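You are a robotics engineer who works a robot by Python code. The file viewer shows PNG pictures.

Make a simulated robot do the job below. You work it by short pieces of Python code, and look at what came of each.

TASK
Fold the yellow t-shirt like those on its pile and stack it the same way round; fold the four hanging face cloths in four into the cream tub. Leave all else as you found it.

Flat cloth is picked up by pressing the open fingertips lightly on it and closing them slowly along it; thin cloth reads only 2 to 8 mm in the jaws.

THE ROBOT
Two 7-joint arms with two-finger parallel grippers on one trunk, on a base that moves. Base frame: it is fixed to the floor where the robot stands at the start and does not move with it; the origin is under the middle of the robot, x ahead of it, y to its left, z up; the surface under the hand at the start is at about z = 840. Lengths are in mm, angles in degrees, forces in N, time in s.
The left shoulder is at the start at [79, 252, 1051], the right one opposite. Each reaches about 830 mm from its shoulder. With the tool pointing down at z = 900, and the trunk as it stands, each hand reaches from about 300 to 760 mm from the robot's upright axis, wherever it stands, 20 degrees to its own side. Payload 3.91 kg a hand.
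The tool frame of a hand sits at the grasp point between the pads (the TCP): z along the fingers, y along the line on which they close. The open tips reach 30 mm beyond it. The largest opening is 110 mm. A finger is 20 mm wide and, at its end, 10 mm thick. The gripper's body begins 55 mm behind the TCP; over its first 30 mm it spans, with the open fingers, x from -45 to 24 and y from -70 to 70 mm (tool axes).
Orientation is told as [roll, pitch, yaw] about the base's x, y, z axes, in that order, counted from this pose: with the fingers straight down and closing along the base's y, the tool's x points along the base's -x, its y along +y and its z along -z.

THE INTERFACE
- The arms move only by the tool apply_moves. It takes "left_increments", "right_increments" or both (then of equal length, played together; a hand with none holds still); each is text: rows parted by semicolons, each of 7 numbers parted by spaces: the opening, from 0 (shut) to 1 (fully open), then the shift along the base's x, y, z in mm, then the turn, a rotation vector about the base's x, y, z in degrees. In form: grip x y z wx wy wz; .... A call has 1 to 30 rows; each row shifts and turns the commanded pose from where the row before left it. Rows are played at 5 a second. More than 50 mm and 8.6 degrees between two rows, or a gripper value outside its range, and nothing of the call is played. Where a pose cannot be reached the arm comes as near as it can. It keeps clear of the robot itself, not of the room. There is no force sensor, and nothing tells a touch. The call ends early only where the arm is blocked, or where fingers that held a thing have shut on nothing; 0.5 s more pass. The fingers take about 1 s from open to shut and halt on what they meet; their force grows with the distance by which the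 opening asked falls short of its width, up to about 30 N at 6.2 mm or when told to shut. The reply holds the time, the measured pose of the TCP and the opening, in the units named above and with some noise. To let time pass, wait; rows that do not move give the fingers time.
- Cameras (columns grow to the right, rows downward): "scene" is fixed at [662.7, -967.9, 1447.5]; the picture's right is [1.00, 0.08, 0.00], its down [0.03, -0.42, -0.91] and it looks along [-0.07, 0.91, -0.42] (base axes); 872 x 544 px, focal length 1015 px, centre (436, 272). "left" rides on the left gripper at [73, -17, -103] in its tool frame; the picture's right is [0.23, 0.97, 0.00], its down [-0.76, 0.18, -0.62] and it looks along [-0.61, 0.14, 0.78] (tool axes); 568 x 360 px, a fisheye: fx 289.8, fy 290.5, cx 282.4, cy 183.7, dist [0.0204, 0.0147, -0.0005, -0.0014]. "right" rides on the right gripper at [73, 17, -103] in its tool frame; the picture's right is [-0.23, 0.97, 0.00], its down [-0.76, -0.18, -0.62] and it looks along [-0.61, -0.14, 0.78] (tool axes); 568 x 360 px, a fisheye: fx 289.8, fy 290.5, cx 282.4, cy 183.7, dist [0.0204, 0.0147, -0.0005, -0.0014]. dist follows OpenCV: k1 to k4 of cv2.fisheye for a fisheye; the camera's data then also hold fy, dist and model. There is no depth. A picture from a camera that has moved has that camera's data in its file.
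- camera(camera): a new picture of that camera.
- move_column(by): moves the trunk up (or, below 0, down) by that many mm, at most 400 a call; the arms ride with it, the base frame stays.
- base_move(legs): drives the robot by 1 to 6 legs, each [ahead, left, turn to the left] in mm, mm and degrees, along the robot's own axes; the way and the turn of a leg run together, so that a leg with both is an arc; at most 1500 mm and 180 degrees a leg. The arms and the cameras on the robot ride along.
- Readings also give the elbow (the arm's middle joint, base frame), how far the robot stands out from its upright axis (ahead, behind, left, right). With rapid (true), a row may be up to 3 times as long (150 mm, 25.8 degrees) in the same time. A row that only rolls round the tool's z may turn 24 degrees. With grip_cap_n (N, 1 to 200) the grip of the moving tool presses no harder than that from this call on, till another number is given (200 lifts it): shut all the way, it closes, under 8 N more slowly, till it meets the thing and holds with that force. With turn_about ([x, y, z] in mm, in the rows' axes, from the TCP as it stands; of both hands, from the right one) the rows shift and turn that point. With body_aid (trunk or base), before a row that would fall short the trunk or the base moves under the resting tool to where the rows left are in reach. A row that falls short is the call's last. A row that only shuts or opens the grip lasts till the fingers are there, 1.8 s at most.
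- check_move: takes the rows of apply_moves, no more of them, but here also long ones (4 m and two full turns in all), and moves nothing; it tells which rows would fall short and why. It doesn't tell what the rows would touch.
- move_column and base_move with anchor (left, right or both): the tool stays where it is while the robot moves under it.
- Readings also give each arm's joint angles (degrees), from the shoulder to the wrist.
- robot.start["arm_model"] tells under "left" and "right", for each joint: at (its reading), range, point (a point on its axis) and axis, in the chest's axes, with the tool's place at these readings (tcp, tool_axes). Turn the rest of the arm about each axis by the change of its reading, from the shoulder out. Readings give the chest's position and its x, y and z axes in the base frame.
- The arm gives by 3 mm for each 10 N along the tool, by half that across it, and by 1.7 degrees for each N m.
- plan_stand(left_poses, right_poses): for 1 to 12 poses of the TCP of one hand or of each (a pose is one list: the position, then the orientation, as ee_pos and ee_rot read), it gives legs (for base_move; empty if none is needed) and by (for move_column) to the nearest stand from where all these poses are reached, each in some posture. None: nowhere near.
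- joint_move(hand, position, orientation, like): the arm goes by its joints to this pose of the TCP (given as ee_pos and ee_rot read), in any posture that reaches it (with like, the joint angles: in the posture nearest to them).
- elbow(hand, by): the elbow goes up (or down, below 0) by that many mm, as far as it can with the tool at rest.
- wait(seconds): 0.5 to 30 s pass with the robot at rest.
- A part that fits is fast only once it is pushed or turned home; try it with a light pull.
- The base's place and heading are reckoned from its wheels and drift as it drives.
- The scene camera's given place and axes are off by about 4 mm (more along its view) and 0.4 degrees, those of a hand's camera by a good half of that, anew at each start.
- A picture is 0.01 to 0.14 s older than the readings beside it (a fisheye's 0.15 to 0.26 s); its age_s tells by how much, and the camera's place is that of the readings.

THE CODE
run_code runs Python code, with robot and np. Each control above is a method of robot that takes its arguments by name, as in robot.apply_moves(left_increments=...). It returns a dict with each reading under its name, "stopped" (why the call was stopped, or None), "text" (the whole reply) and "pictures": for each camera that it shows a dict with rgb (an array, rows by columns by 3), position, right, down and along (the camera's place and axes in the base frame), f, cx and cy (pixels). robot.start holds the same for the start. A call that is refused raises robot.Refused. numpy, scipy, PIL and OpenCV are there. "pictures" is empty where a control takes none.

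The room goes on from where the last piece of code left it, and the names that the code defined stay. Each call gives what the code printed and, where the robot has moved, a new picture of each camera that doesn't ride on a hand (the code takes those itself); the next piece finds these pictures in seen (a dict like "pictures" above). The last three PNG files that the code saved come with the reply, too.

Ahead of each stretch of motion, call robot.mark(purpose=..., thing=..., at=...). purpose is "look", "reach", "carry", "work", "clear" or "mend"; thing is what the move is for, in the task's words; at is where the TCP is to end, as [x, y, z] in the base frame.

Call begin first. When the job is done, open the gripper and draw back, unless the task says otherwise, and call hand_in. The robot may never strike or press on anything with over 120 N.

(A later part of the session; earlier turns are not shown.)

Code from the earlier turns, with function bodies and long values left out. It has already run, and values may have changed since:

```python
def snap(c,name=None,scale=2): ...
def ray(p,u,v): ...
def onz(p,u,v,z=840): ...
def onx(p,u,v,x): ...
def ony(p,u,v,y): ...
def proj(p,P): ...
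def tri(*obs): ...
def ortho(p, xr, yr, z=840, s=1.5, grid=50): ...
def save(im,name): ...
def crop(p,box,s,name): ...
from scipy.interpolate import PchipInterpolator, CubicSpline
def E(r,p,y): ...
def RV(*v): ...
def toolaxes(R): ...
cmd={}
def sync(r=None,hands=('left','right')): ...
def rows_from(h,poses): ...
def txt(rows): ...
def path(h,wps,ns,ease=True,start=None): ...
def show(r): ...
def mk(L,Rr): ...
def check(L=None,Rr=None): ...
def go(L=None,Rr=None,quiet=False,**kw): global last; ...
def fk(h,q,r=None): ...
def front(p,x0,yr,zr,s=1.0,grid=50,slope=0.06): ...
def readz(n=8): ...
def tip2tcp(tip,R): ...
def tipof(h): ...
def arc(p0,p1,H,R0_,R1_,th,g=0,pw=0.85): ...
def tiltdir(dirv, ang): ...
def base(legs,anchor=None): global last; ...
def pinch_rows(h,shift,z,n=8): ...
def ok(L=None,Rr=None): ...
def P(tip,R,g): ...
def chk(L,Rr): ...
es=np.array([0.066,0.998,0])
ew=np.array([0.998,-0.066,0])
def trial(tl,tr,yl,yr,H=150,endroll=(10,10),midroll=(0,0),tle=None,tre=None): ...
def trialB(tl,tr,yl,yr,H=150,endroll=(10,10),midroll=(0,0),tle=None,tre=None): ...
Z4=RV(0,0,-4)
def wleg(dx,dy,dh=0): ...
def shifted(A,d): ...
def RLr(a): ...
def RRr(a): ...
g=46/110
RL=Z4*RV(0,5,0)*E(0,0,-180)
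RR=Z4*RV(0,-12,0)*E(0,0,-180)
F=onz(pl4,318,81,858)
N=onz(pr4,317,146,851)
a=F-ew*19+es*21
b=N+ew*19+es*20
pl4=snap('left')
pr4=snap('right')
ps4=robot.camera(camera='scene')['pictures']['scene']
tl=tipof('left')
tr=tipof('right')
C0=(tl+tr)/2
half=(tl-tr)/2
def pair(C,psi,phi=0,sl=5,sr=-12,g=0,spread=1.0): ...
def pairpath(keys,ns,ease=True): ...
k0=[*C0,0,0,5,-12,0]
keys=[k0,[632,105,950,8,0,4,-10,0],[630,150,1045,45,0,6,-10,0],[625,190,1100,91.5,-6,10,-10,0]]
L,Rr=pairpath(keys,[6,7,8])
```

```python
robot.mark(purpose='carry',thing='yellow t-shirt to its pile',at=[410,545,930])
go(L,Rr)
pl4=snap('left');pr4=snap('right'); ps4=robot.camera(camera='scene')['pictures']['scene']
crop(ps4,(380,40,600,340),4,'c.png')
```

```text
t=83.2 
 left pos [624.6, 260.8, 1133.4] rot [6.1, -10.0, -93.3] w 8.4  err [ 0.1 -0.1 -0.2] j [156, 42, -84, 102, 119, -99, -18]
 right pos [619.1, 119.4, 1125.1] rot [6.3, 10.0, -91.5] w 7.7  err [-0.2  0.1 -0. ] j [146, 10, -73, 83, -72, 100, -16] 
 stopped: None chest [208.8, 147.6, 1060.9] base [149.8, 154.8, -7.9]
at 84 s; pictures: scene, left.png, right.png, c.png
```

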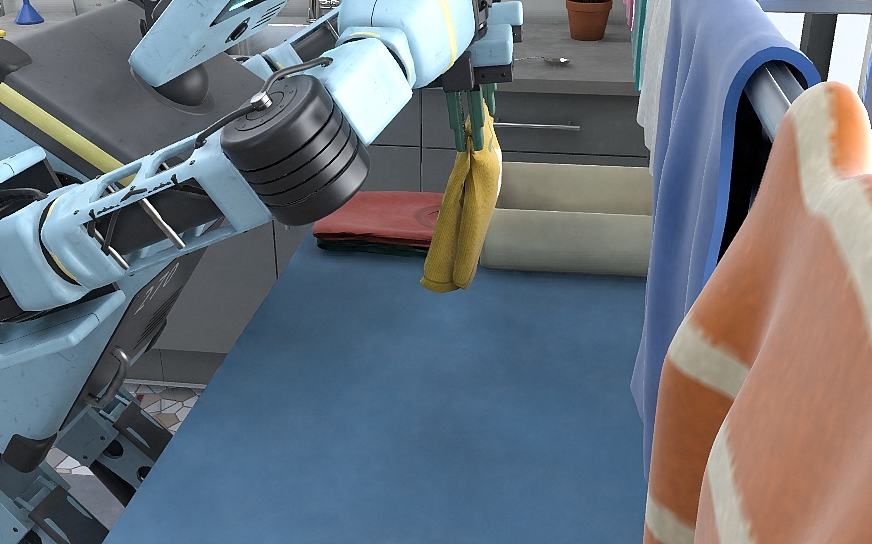

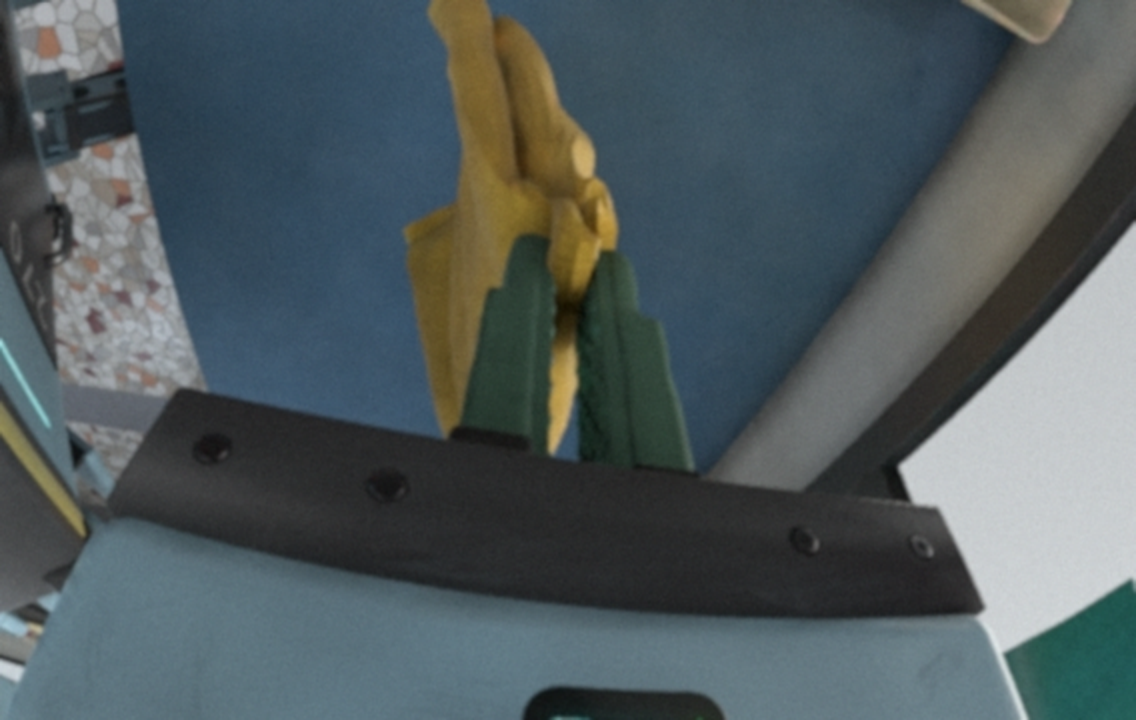

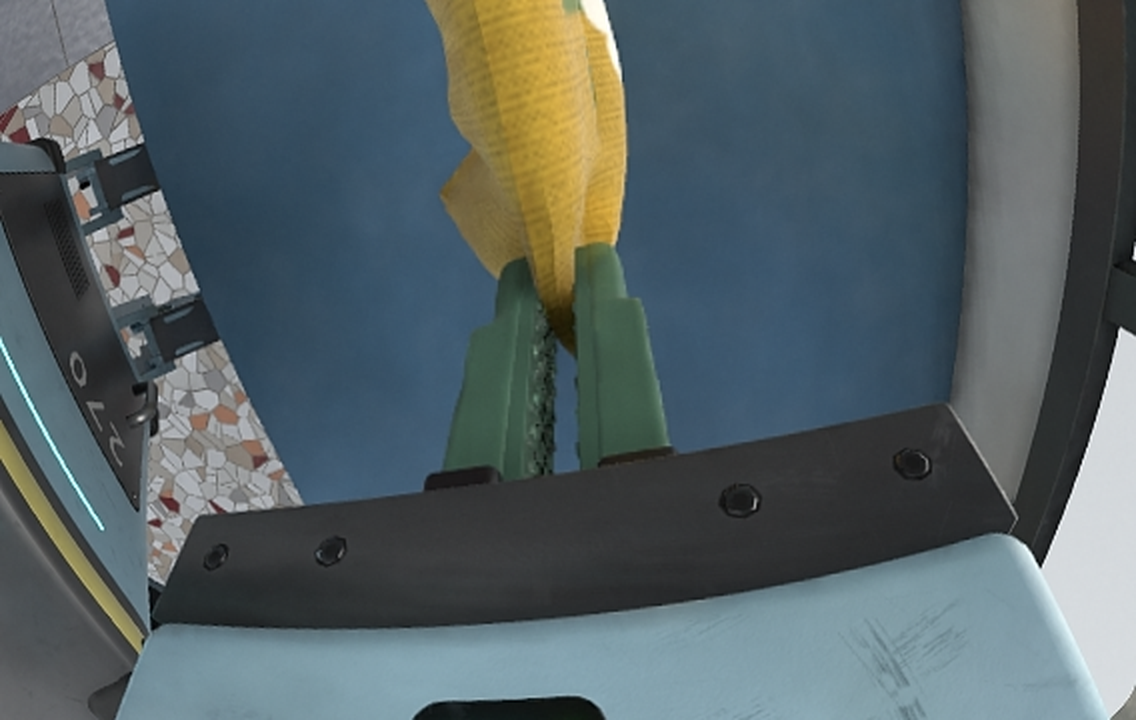

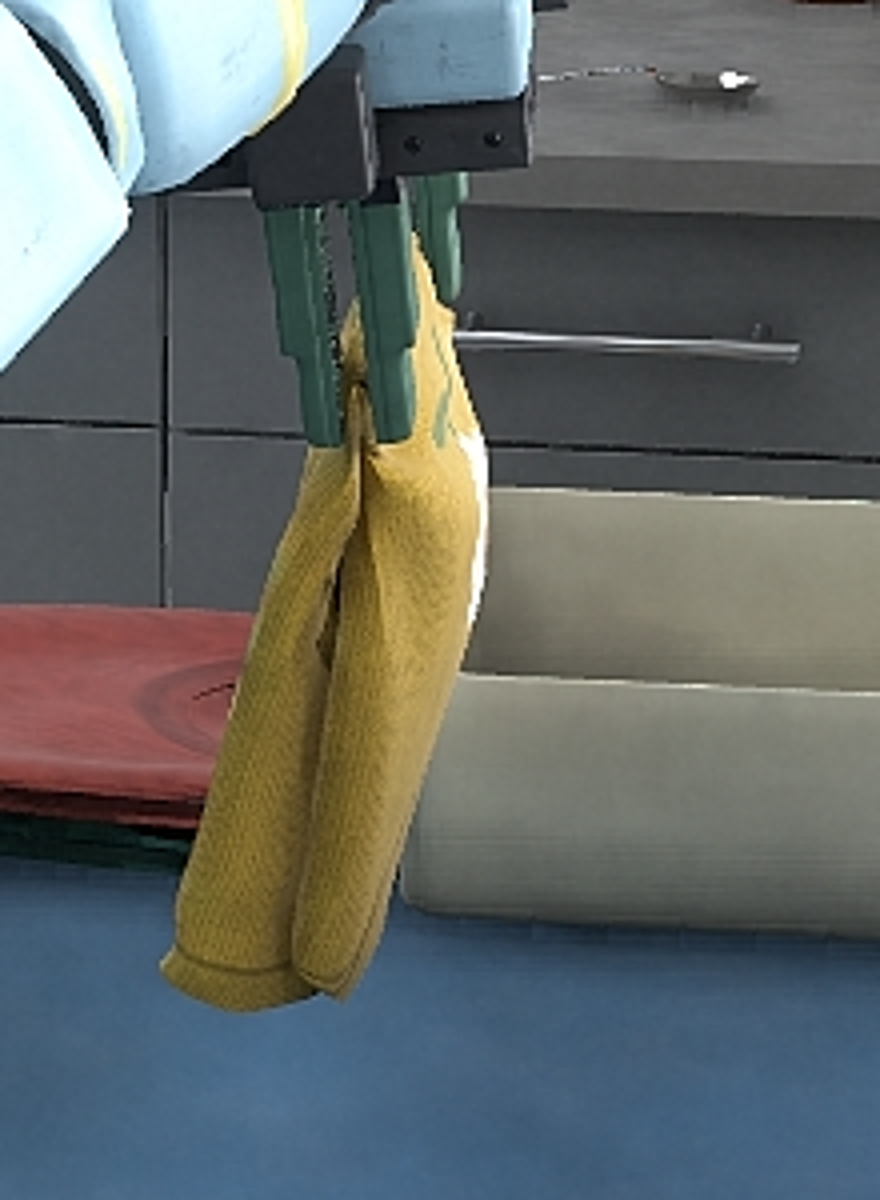

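```python
print('bottom',ony(ps4,445,292,110),ony(ps4,466,289,130),ony(ps4,420,281,105))
r=base([wleg(-130,280,5)])
pl4=snap('left');pr4=snap('right')
```

```text
bottom [591.  110.  924.6] [614.9 130.  919.8] [561.9 105.  940.3]
t=87.5 
 left pos [483.9, 579.7, 1133.2] rot [6.0, -10.0, -88.1] w 8.4  err [-140.6  318.8   -0.4] j [156, 41, -84, 102, 119, -99, -19]
 right pos [490.8, 438.5, 1125.1] rot [6.3, 10.0, -86.3] w 7.7  err [-128.5  319.2   -0. ] j [146, 10, -73, 83, -72, 100, -16] 
 stopped: None chest [79.4, 428.6, 1060.9] base [19.0, 430.5, -2.7]
at 88 s; pictures: scene, left.png, right.png
```

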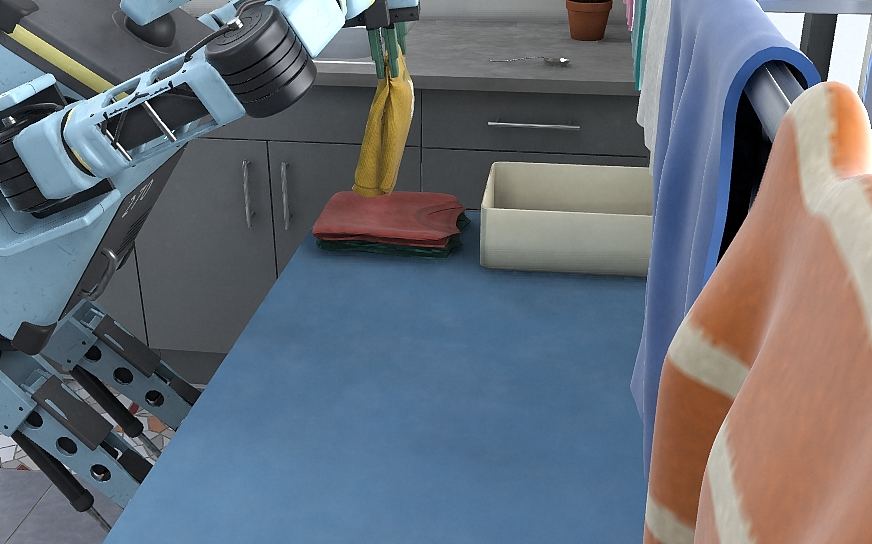

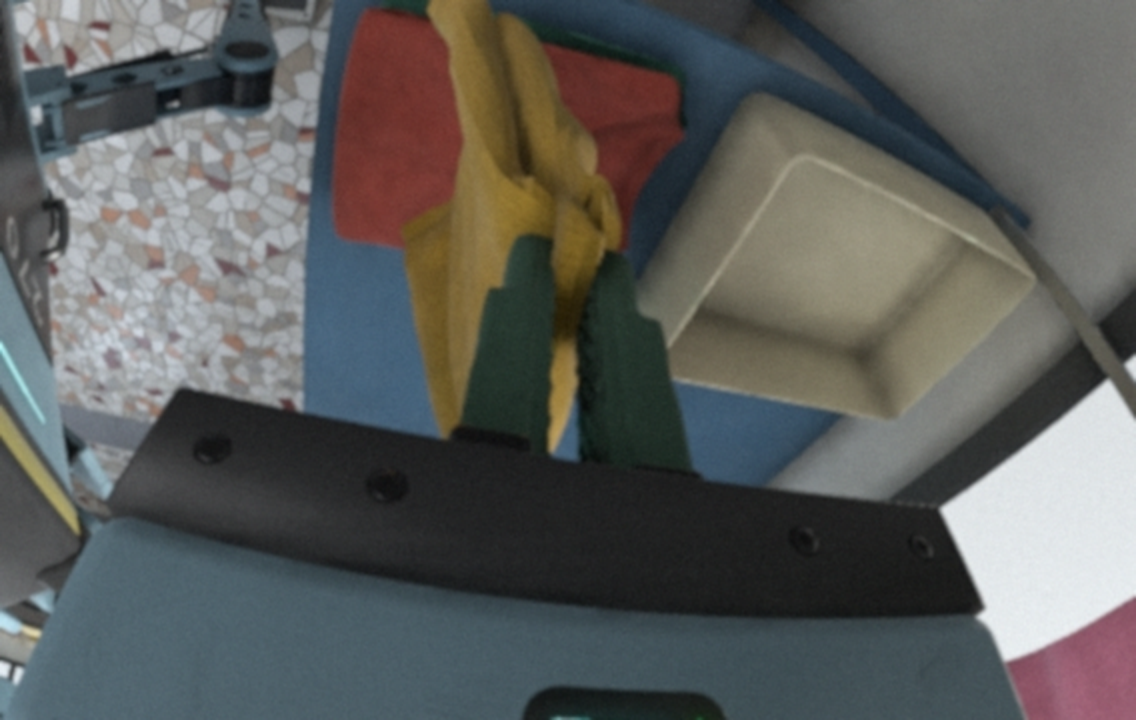

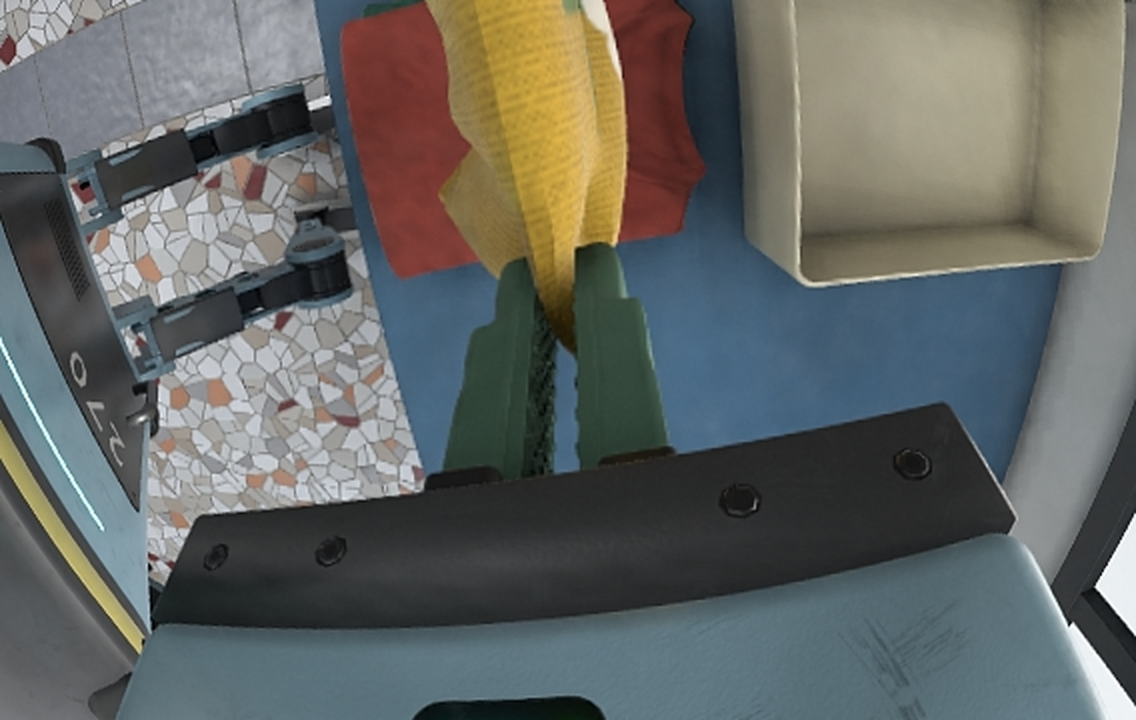

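```python
save(np.vstack([ortho(pl4,(330,660),(330,640),z=880,s=2).transpose(0,1,2),ortho(pr4,(330,660),(330,640),z=874,s=2)]),'o.png')
print('pile L',[onz(pl4,*uv,880).round().tolist() for uv in [(184,5),(168,117),(340,39),(343,66)]])
print('pile R',[onz(pr4,*uv,873).round().tolist() for uv in [(171,15),(199,139),(341,116),(353,84),(347,11)]])
tubL=[(402,77),(517,138),(446,208)]; tubR=[(401,143),(550,129)]
print('tub',tri((pl4,446,208),(pr4,550,129)))
for z in (935,945): print([onz(pl4,*uv,z+6).round().tolist() for uv in tubL],[onz(pr4,*uv,z).round().tolist() for uv in tubR])
print('post',onz(pl4,497,104,846))
pl_tub,pr_tub=pl4,pr4
print(tipof('left'),tipof('right'))
```

```text
pile L [[387.0, 566.0, 880.0], [377.0, 399.0, 880.0], [577.0, 566.0, 880.0], [595.0, 532.0, 880.0]]
pile R [[392.0, 556.0, 873.0], [386.0, 391.0, 873.0], [577.0, 383.0, 873.0], [599.0, 424.0, 873.0], [604.0, 517.0, 873.0]]
tub (array([927.4, 333.3, 925.6]), [1.5, 1.5])
[[642.0, 566.0, 941.0], [911.0, 549.0, 941.0], [900.0, 352.0, 941.0]] [[635.0, 357.0, 935.0], [917.0, 338.0, 935.0]]
[[636.0, 570.0, 951.0], [894.0, 553.0, 951.0], [884.0, 363.0, 951.0]] [[630.0, 361.0, 945.0], [903.0, 343.0, 945.0]]
post [930.2 556.2 846. ]
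[ 487.2  574.6 1103.8] [ 493.8  443.9 1095.7]
at 88 s; pictures: o.png
```

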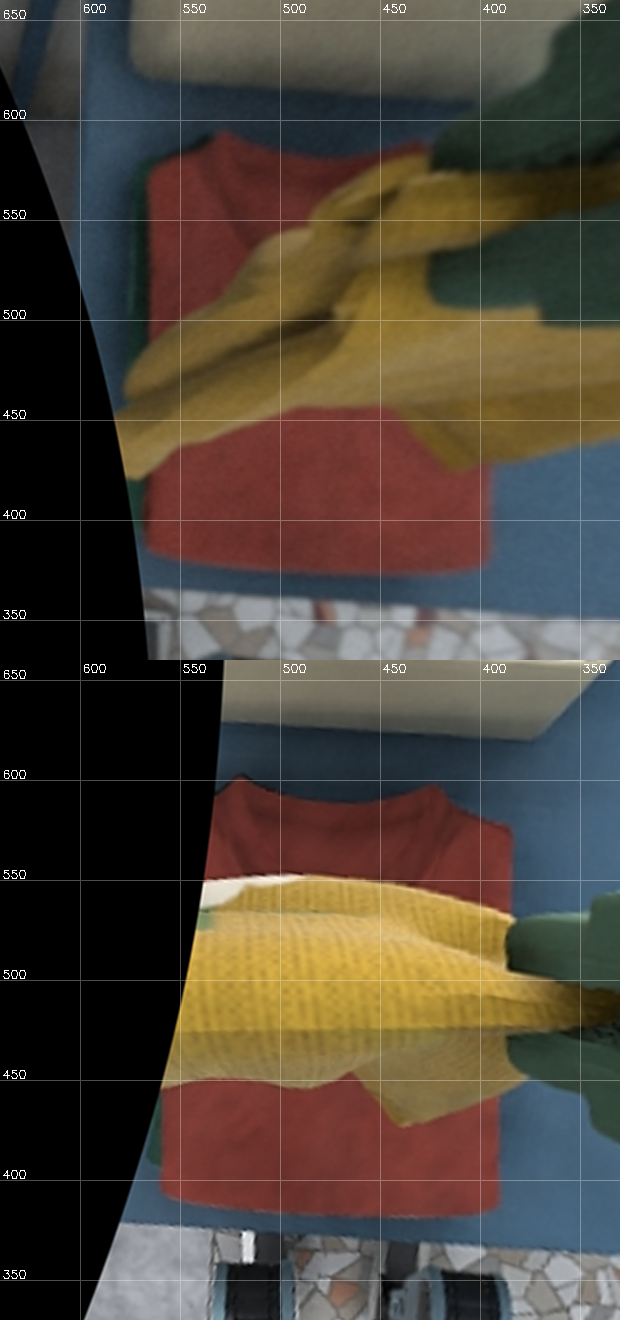

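```python
tl=tipof('left'); tr=tipof('right'); Cn=(tl+tr)/2
k0=[*Cn,96.7,-6,10,-10,0]
keys=[k0,[570,485,1098,94,-15,10,-10,0],[612,474,1076,92,-22,10,-10,0]]
L,Rr=pairpath(keys,[5,5])
ok(L,Rr)
keys2=[keys[-1],[585,475,1045,92,-25,10,-10,0],[545,475,1020,92,-28,10,-10,0],[490,476,975,92,-32,10,-10,0],[440,477,930,92,-35,10,-10,0],[416,477,905,92,-35,10,-10,0]]
L2,R2=pairpath(keys2,[3,3,4,4,3])
print(chk(L+L2,Rr+R2))
go(L,Rr)
ps4=robot.camera(camera='scene')['pictures']['scene']; crop(ps4,(300,20,560,280),4,'c.png')
pl4=snap('left');pr4=snap('right')
```

```text
left hand would fall short: row 23, 24, 25, 26 (row 23: joint 4 at its end (1 is at the shoulder); short by 11.0 mm and 1.0 degrees; the last pose is in reach with the trunk moved by 150.0 mm; with body_aid the robot looks for a place from which the rows are in reach)
t=91.1 
 left pos [602.2, 545.3, 1107.3] rot [22.5, -9.4, -95.6] w 8.1  err [-0.7  0.1 -0.3] j [149, 34, -87, 90, 99, -87, -32]
 right pos [598.7, 403.6, 1098.9] rot [22.4, 9.4, -88.2] w 7.7  err [-0.3  0.  -0.2] j [143, 13, -79, 79, -90, 90, -25] 
 stopped: None chest [79.4, 428.6, 1061.1] base [18.9, 430.7, -2.7]
at 92 s; pictures: scene, c.png, left.png, right.png
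```

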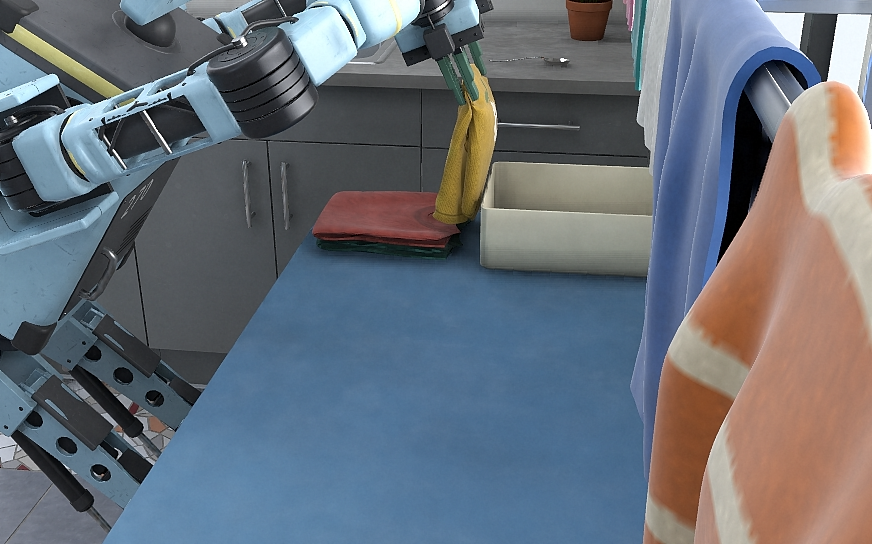

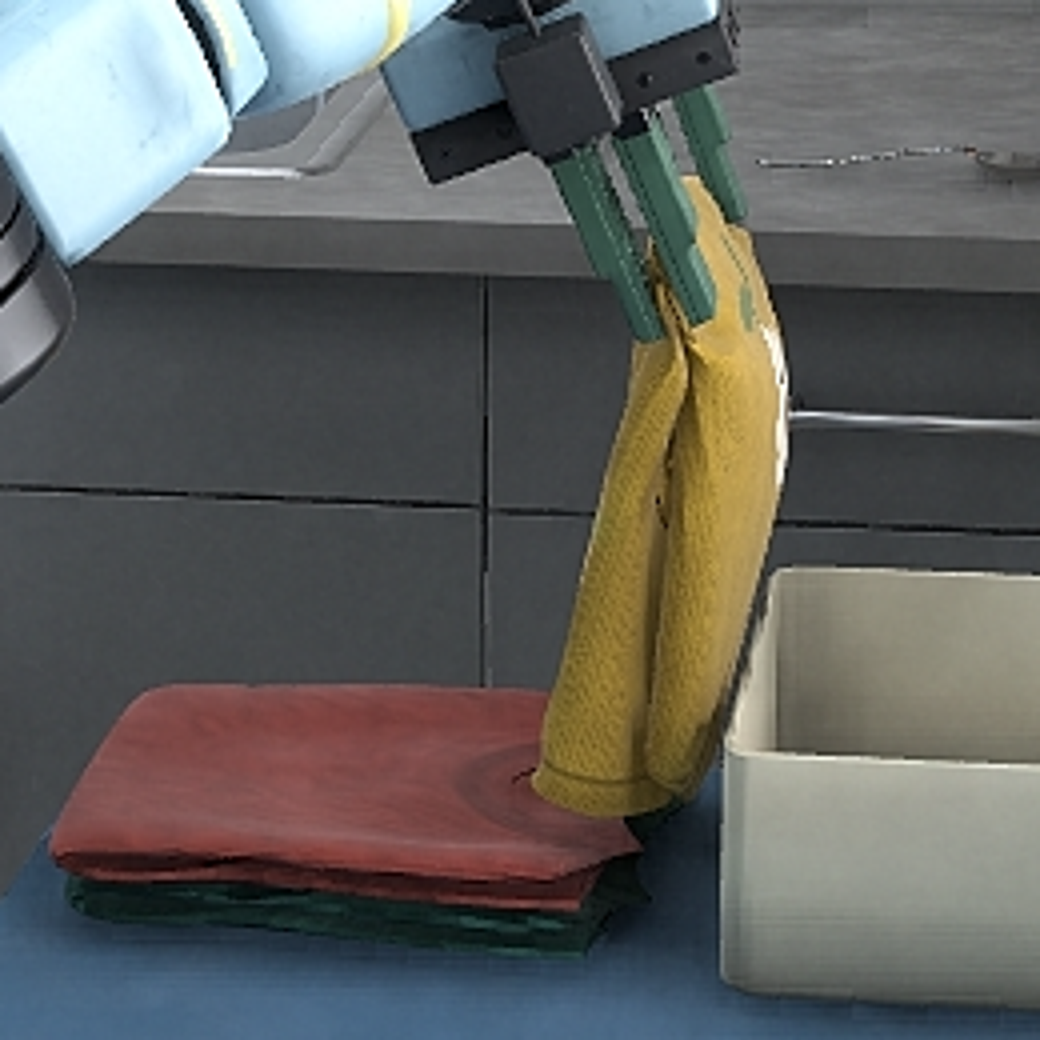

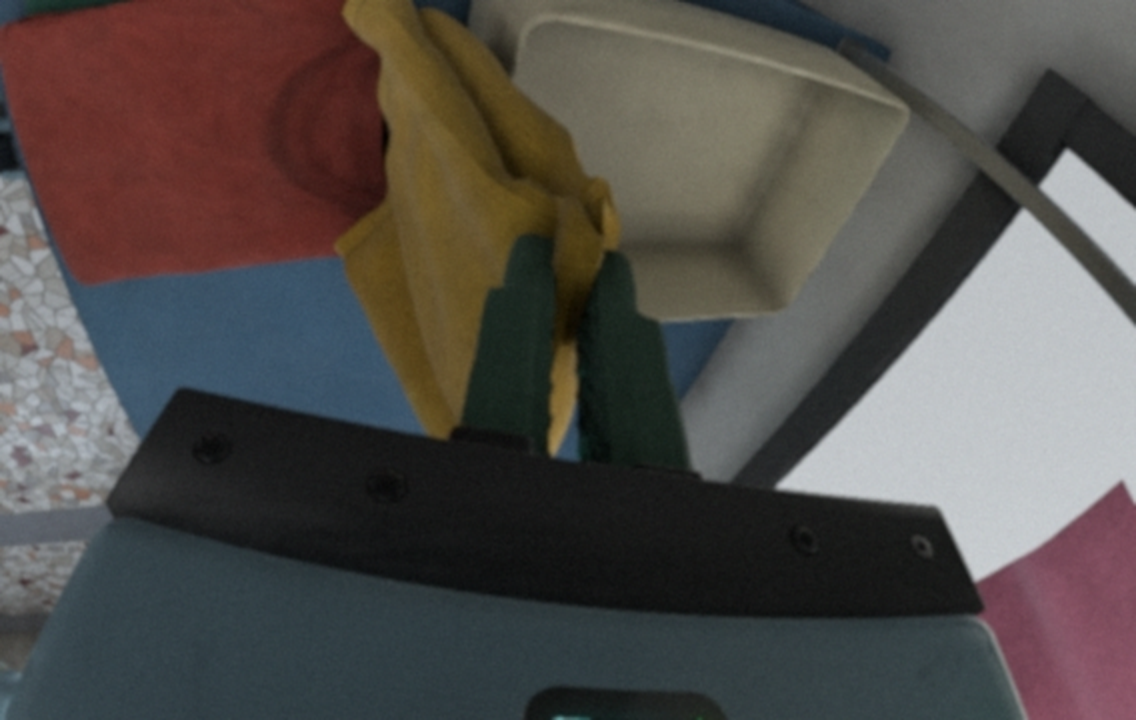

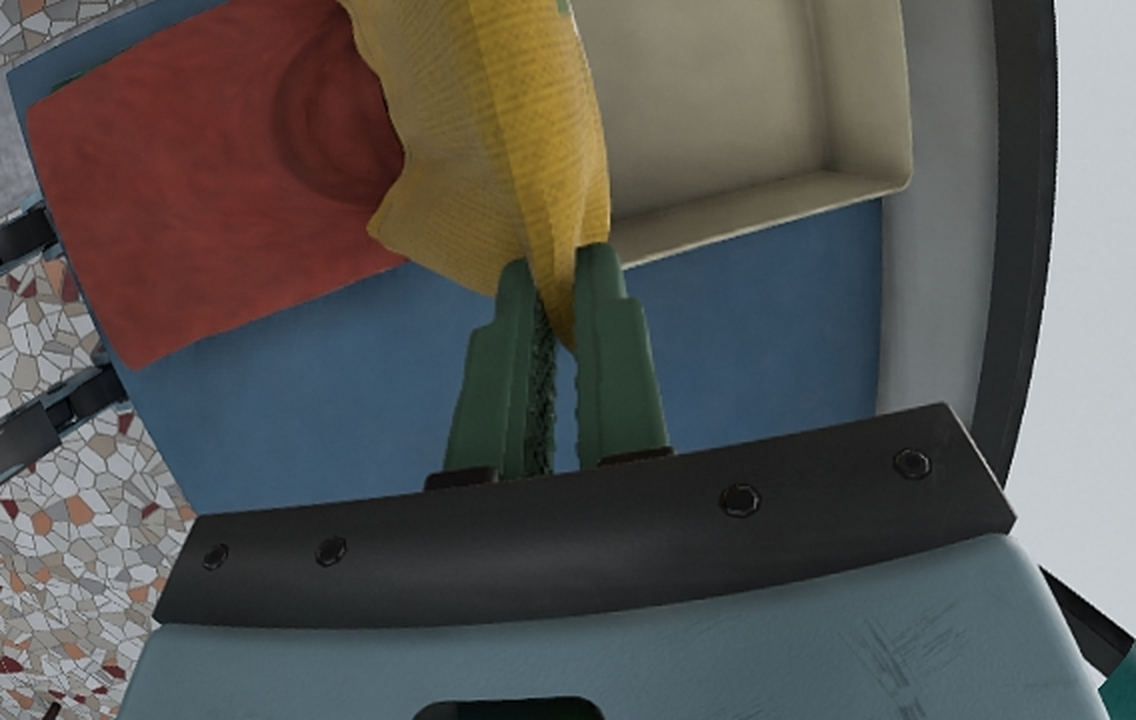

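```python
keys2=[keys[-1],[616,474,1055,92,-27,10,-10,0],[590,475,1044,92,-30,10,-10,0],[550,475,1021,92,-32,10,-10,0],[495,476,977,92,-32,10,-10,0],[445,477,932,92,-26,10,-10,0],[416,477,905,92,-22,10,-10,0]]
L2,R2=pairpath(keys2,[2,2,3,4,4,3])
ok(L2,R2)
go(L2[:8],R2[:8])
ps4=robot.camera(camera='scene')['pictures']['scene']; crop(ps4,(300,60,520,280),5,'c.png')
pl4=snap('left');pr4=snap('right')
```

```text
t=94.5 
 left pos [522.5, 546.5, 1040.1] rot [32.3, -8.3, -97.2] w 8.1  err [ 0.2  0.  -0.2] j [148, 44, -90, 122, 85, -79, -12]
 right pos [518.9, 403.7, 1031.6] rot [32.4, 8.7, -86.7] w 7.7  err [ 0.5 -1.1 -0.2] j [140, 21, -84, 111, -102, 85, -2] 
 stopped: None chest [79.6, 428.4, 1061.5] base [18.9, 430.6, -2.7]
at 95 s; pictures: scene, c.png, left.png, right.png
```

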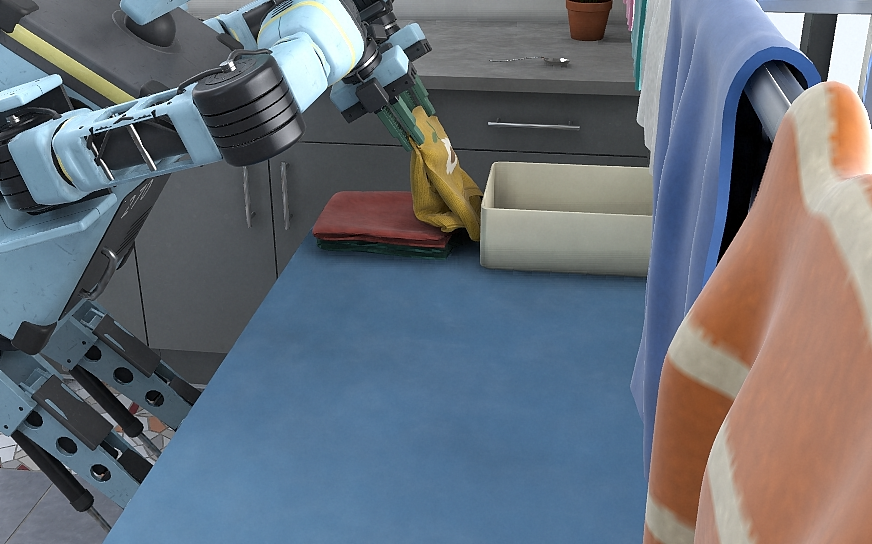

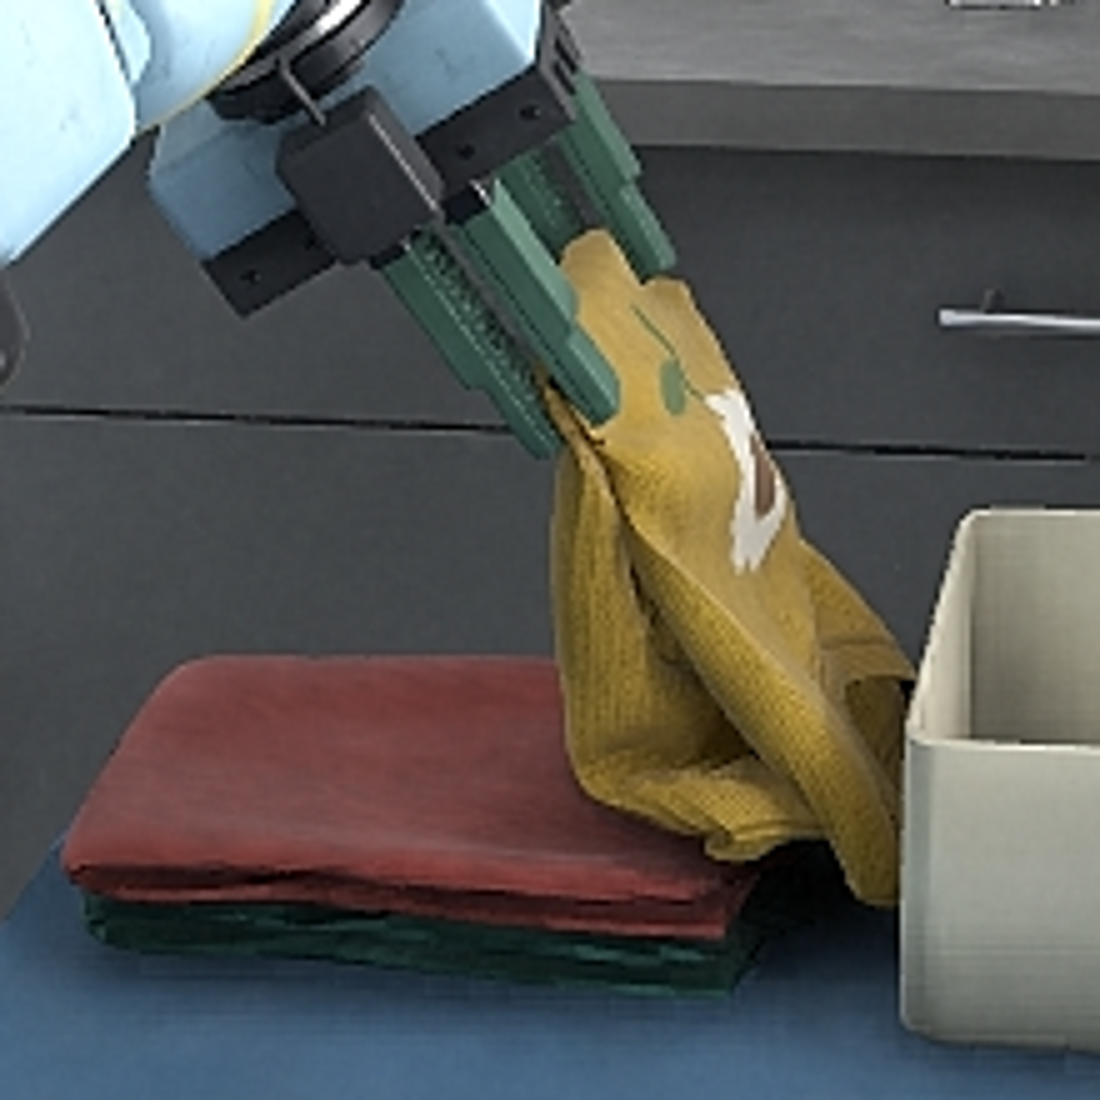

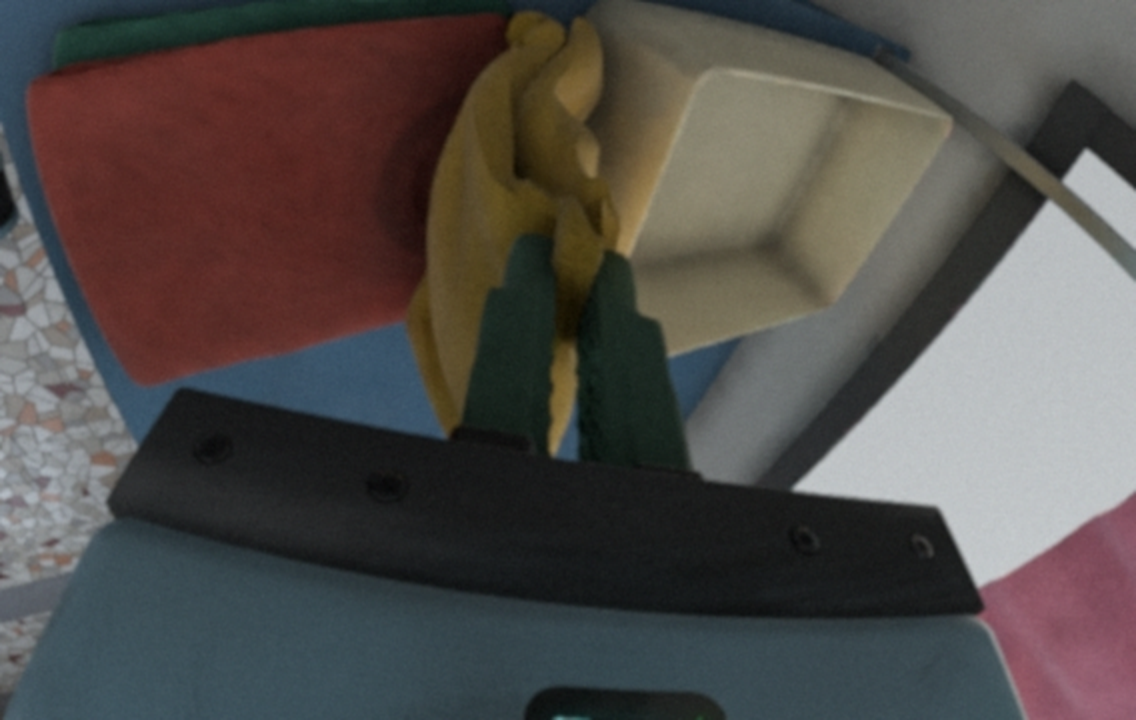

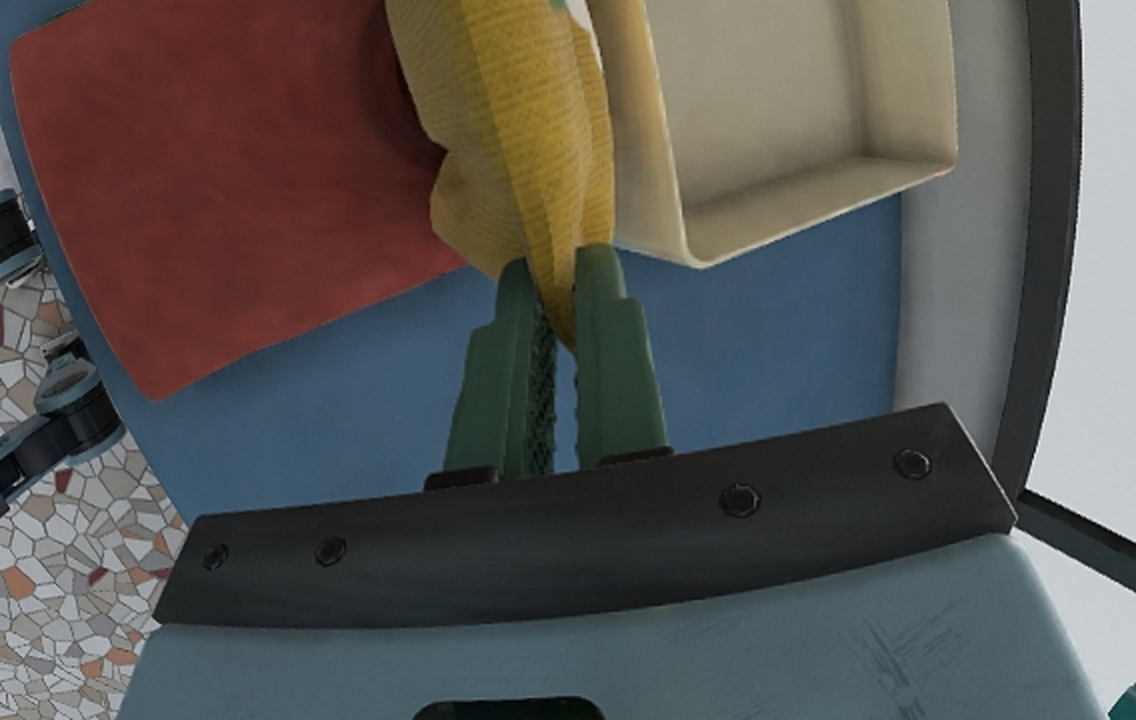

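```python
go(L2[8:],R2[8:])
ps4=robot.camera(camera='scene')['pictures']['scene']; crop(ps4,(290,110,510,280),6,'c.png')
pl4=snap('left');pr4=snap('right')
```

```text
t=97.0 
 left pos [407.1, 547.7, 936.5] rot [22.4, -9.3, -95.7] w 8.4  err [ 0.2 -0.5 -0.1] j [142, 47, -95, 144, 82, -78, 8]
 right pos [403.4, 406.6, 928.1] rot [22.6, 9.2, -88.1] w 7.7  err [ 0.4  0.  -0. ] j [133, 20, -88, 131, -104, 86, 19] 
 stopped: None chest [79.7, 428.7, 1060.8] base [18.9, 430.7, -2.7]
at 98 s; pictures: scene, c.png, left.png, right.png
```

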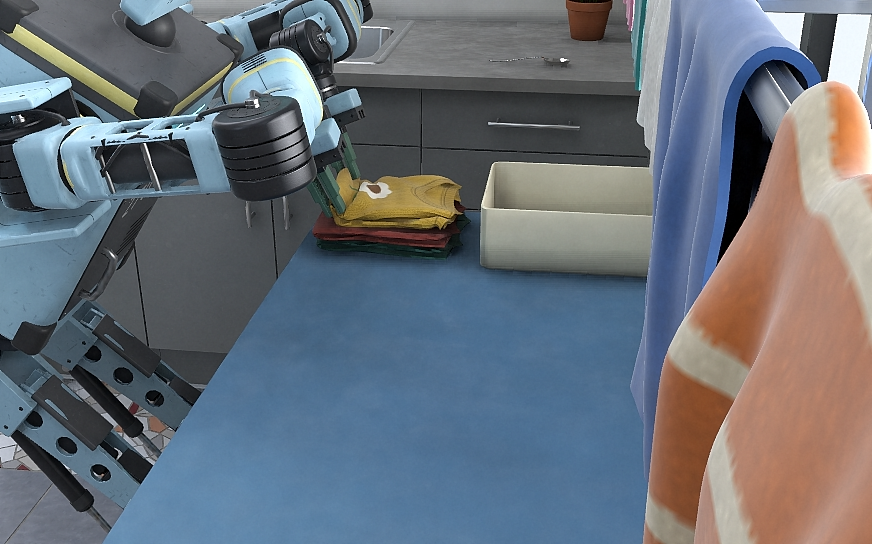

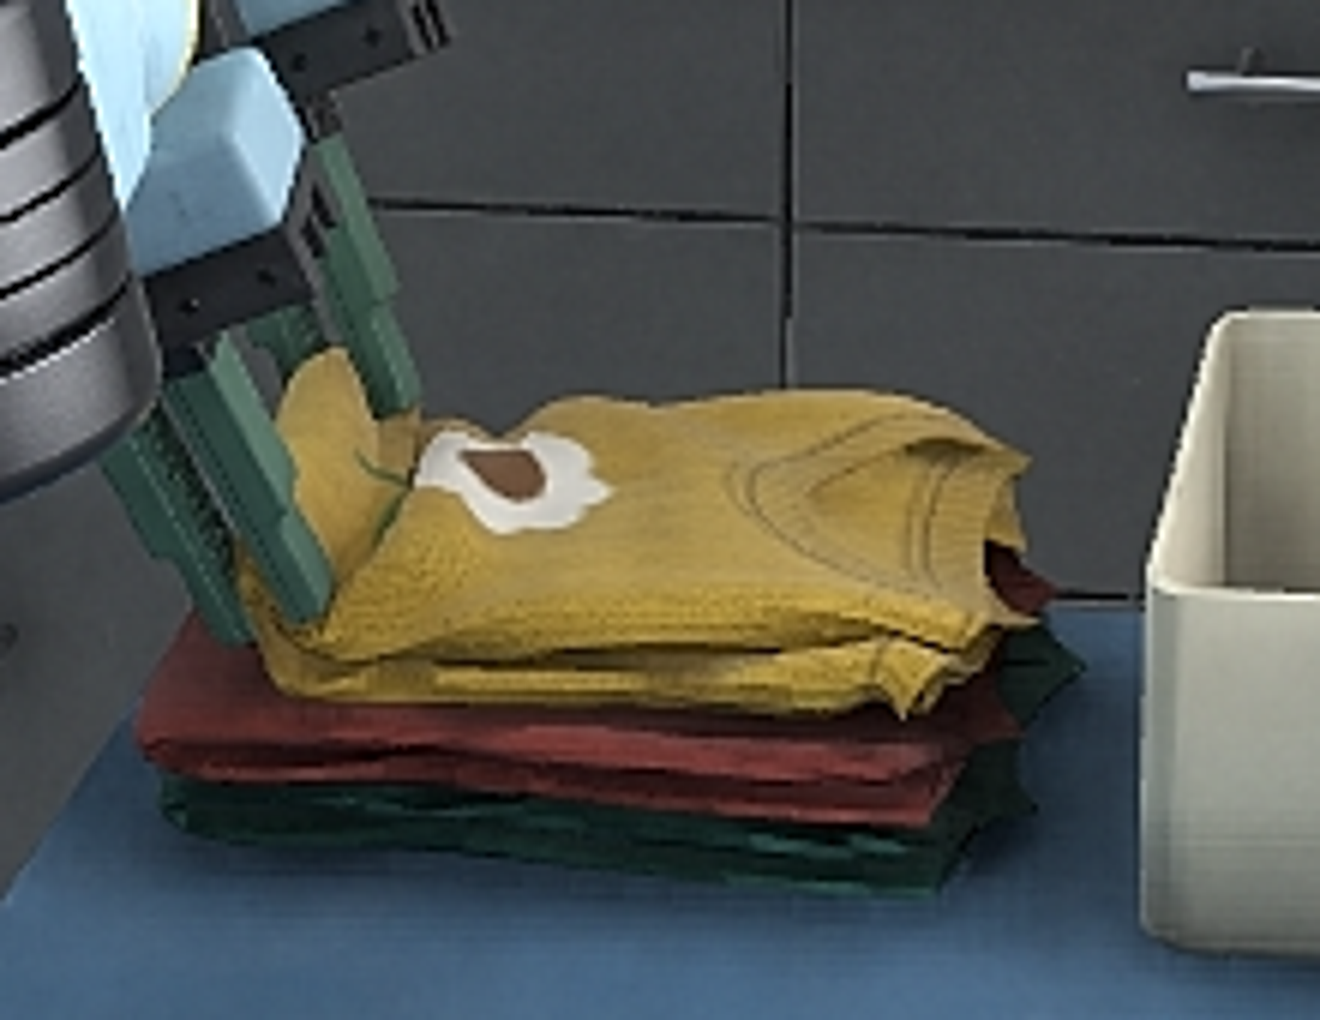

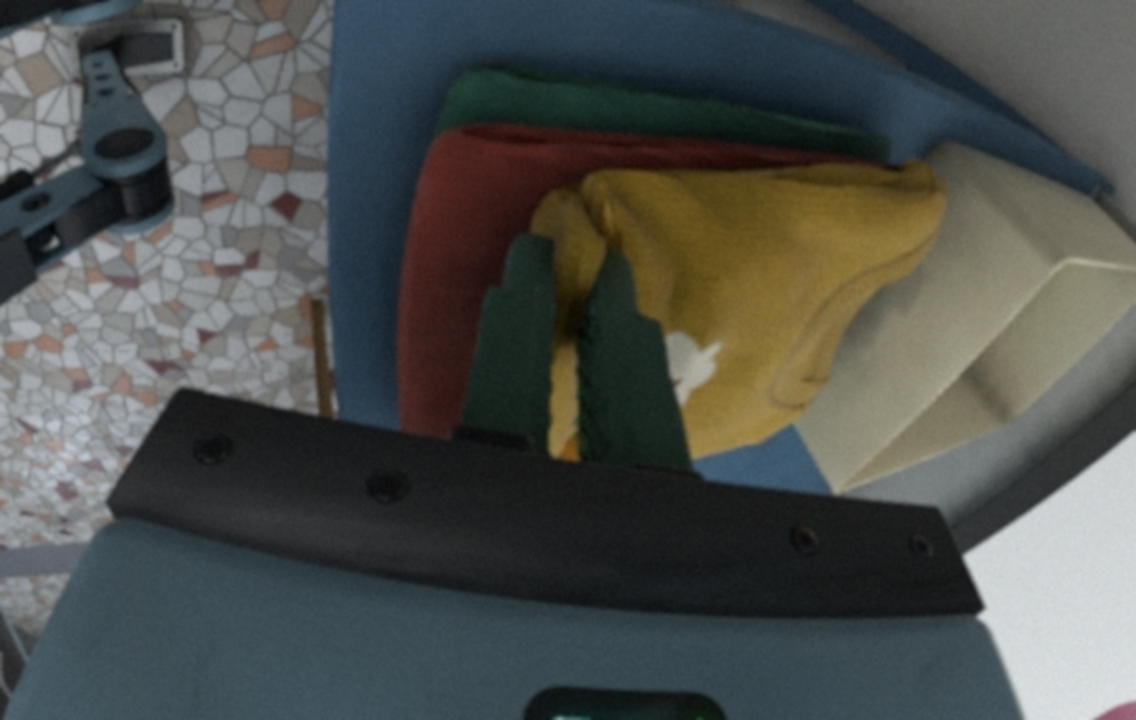

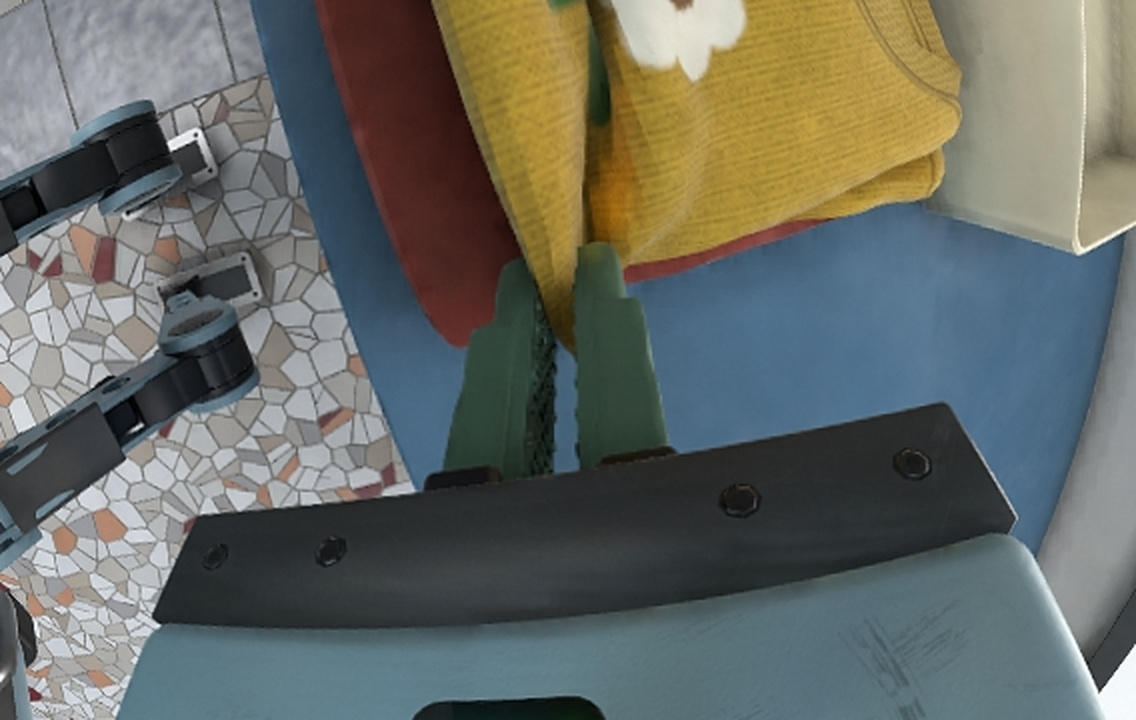

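```python
k=keys2[-1]
keys3=[k,[400,477,906,92,-14,10,-10,34/110],[368,478,908,92,-3,10,-10,36/110],[360,478,950,92,2,10,-10,40/110]]
L,Rr=pairpath(keys3,[3,4,3],ease=False)
ok(L,Rr)
robot.mark(purpose='clear',thing='yellow t-shirt (let go on the pile)',at=L[-1][0].tolist())
go(L,Rr)
ps4=robot.camera(camera='scene')['pictures']['scene']; crop(ps4,(280,110,500,280),6,'c.png')
pl4=snap('left');pr4=snap('right')
```

```text
t=102.9 
 left pos [362.7, 548.7, 983.8] rot [-2.1, -9.9, -91.7] w 40.5  err [-0.3 -0.1  0. ] j [146, 46, -88, 134, 116, -82, -1]
 right pos [359.2, 407.4, 975.4] rot [-1.8, 10.2, -92.3] w 39.6  err [0.1 0.3 0.1] j [133, 21, -78, 123, -74, 88, 14] 
 stopped: None chest [80.1, 428.5, 1060.3] base [18.9, 430.7, -2.7]
at 103 s; pictures: scene, c.png, left.png, right.png
```

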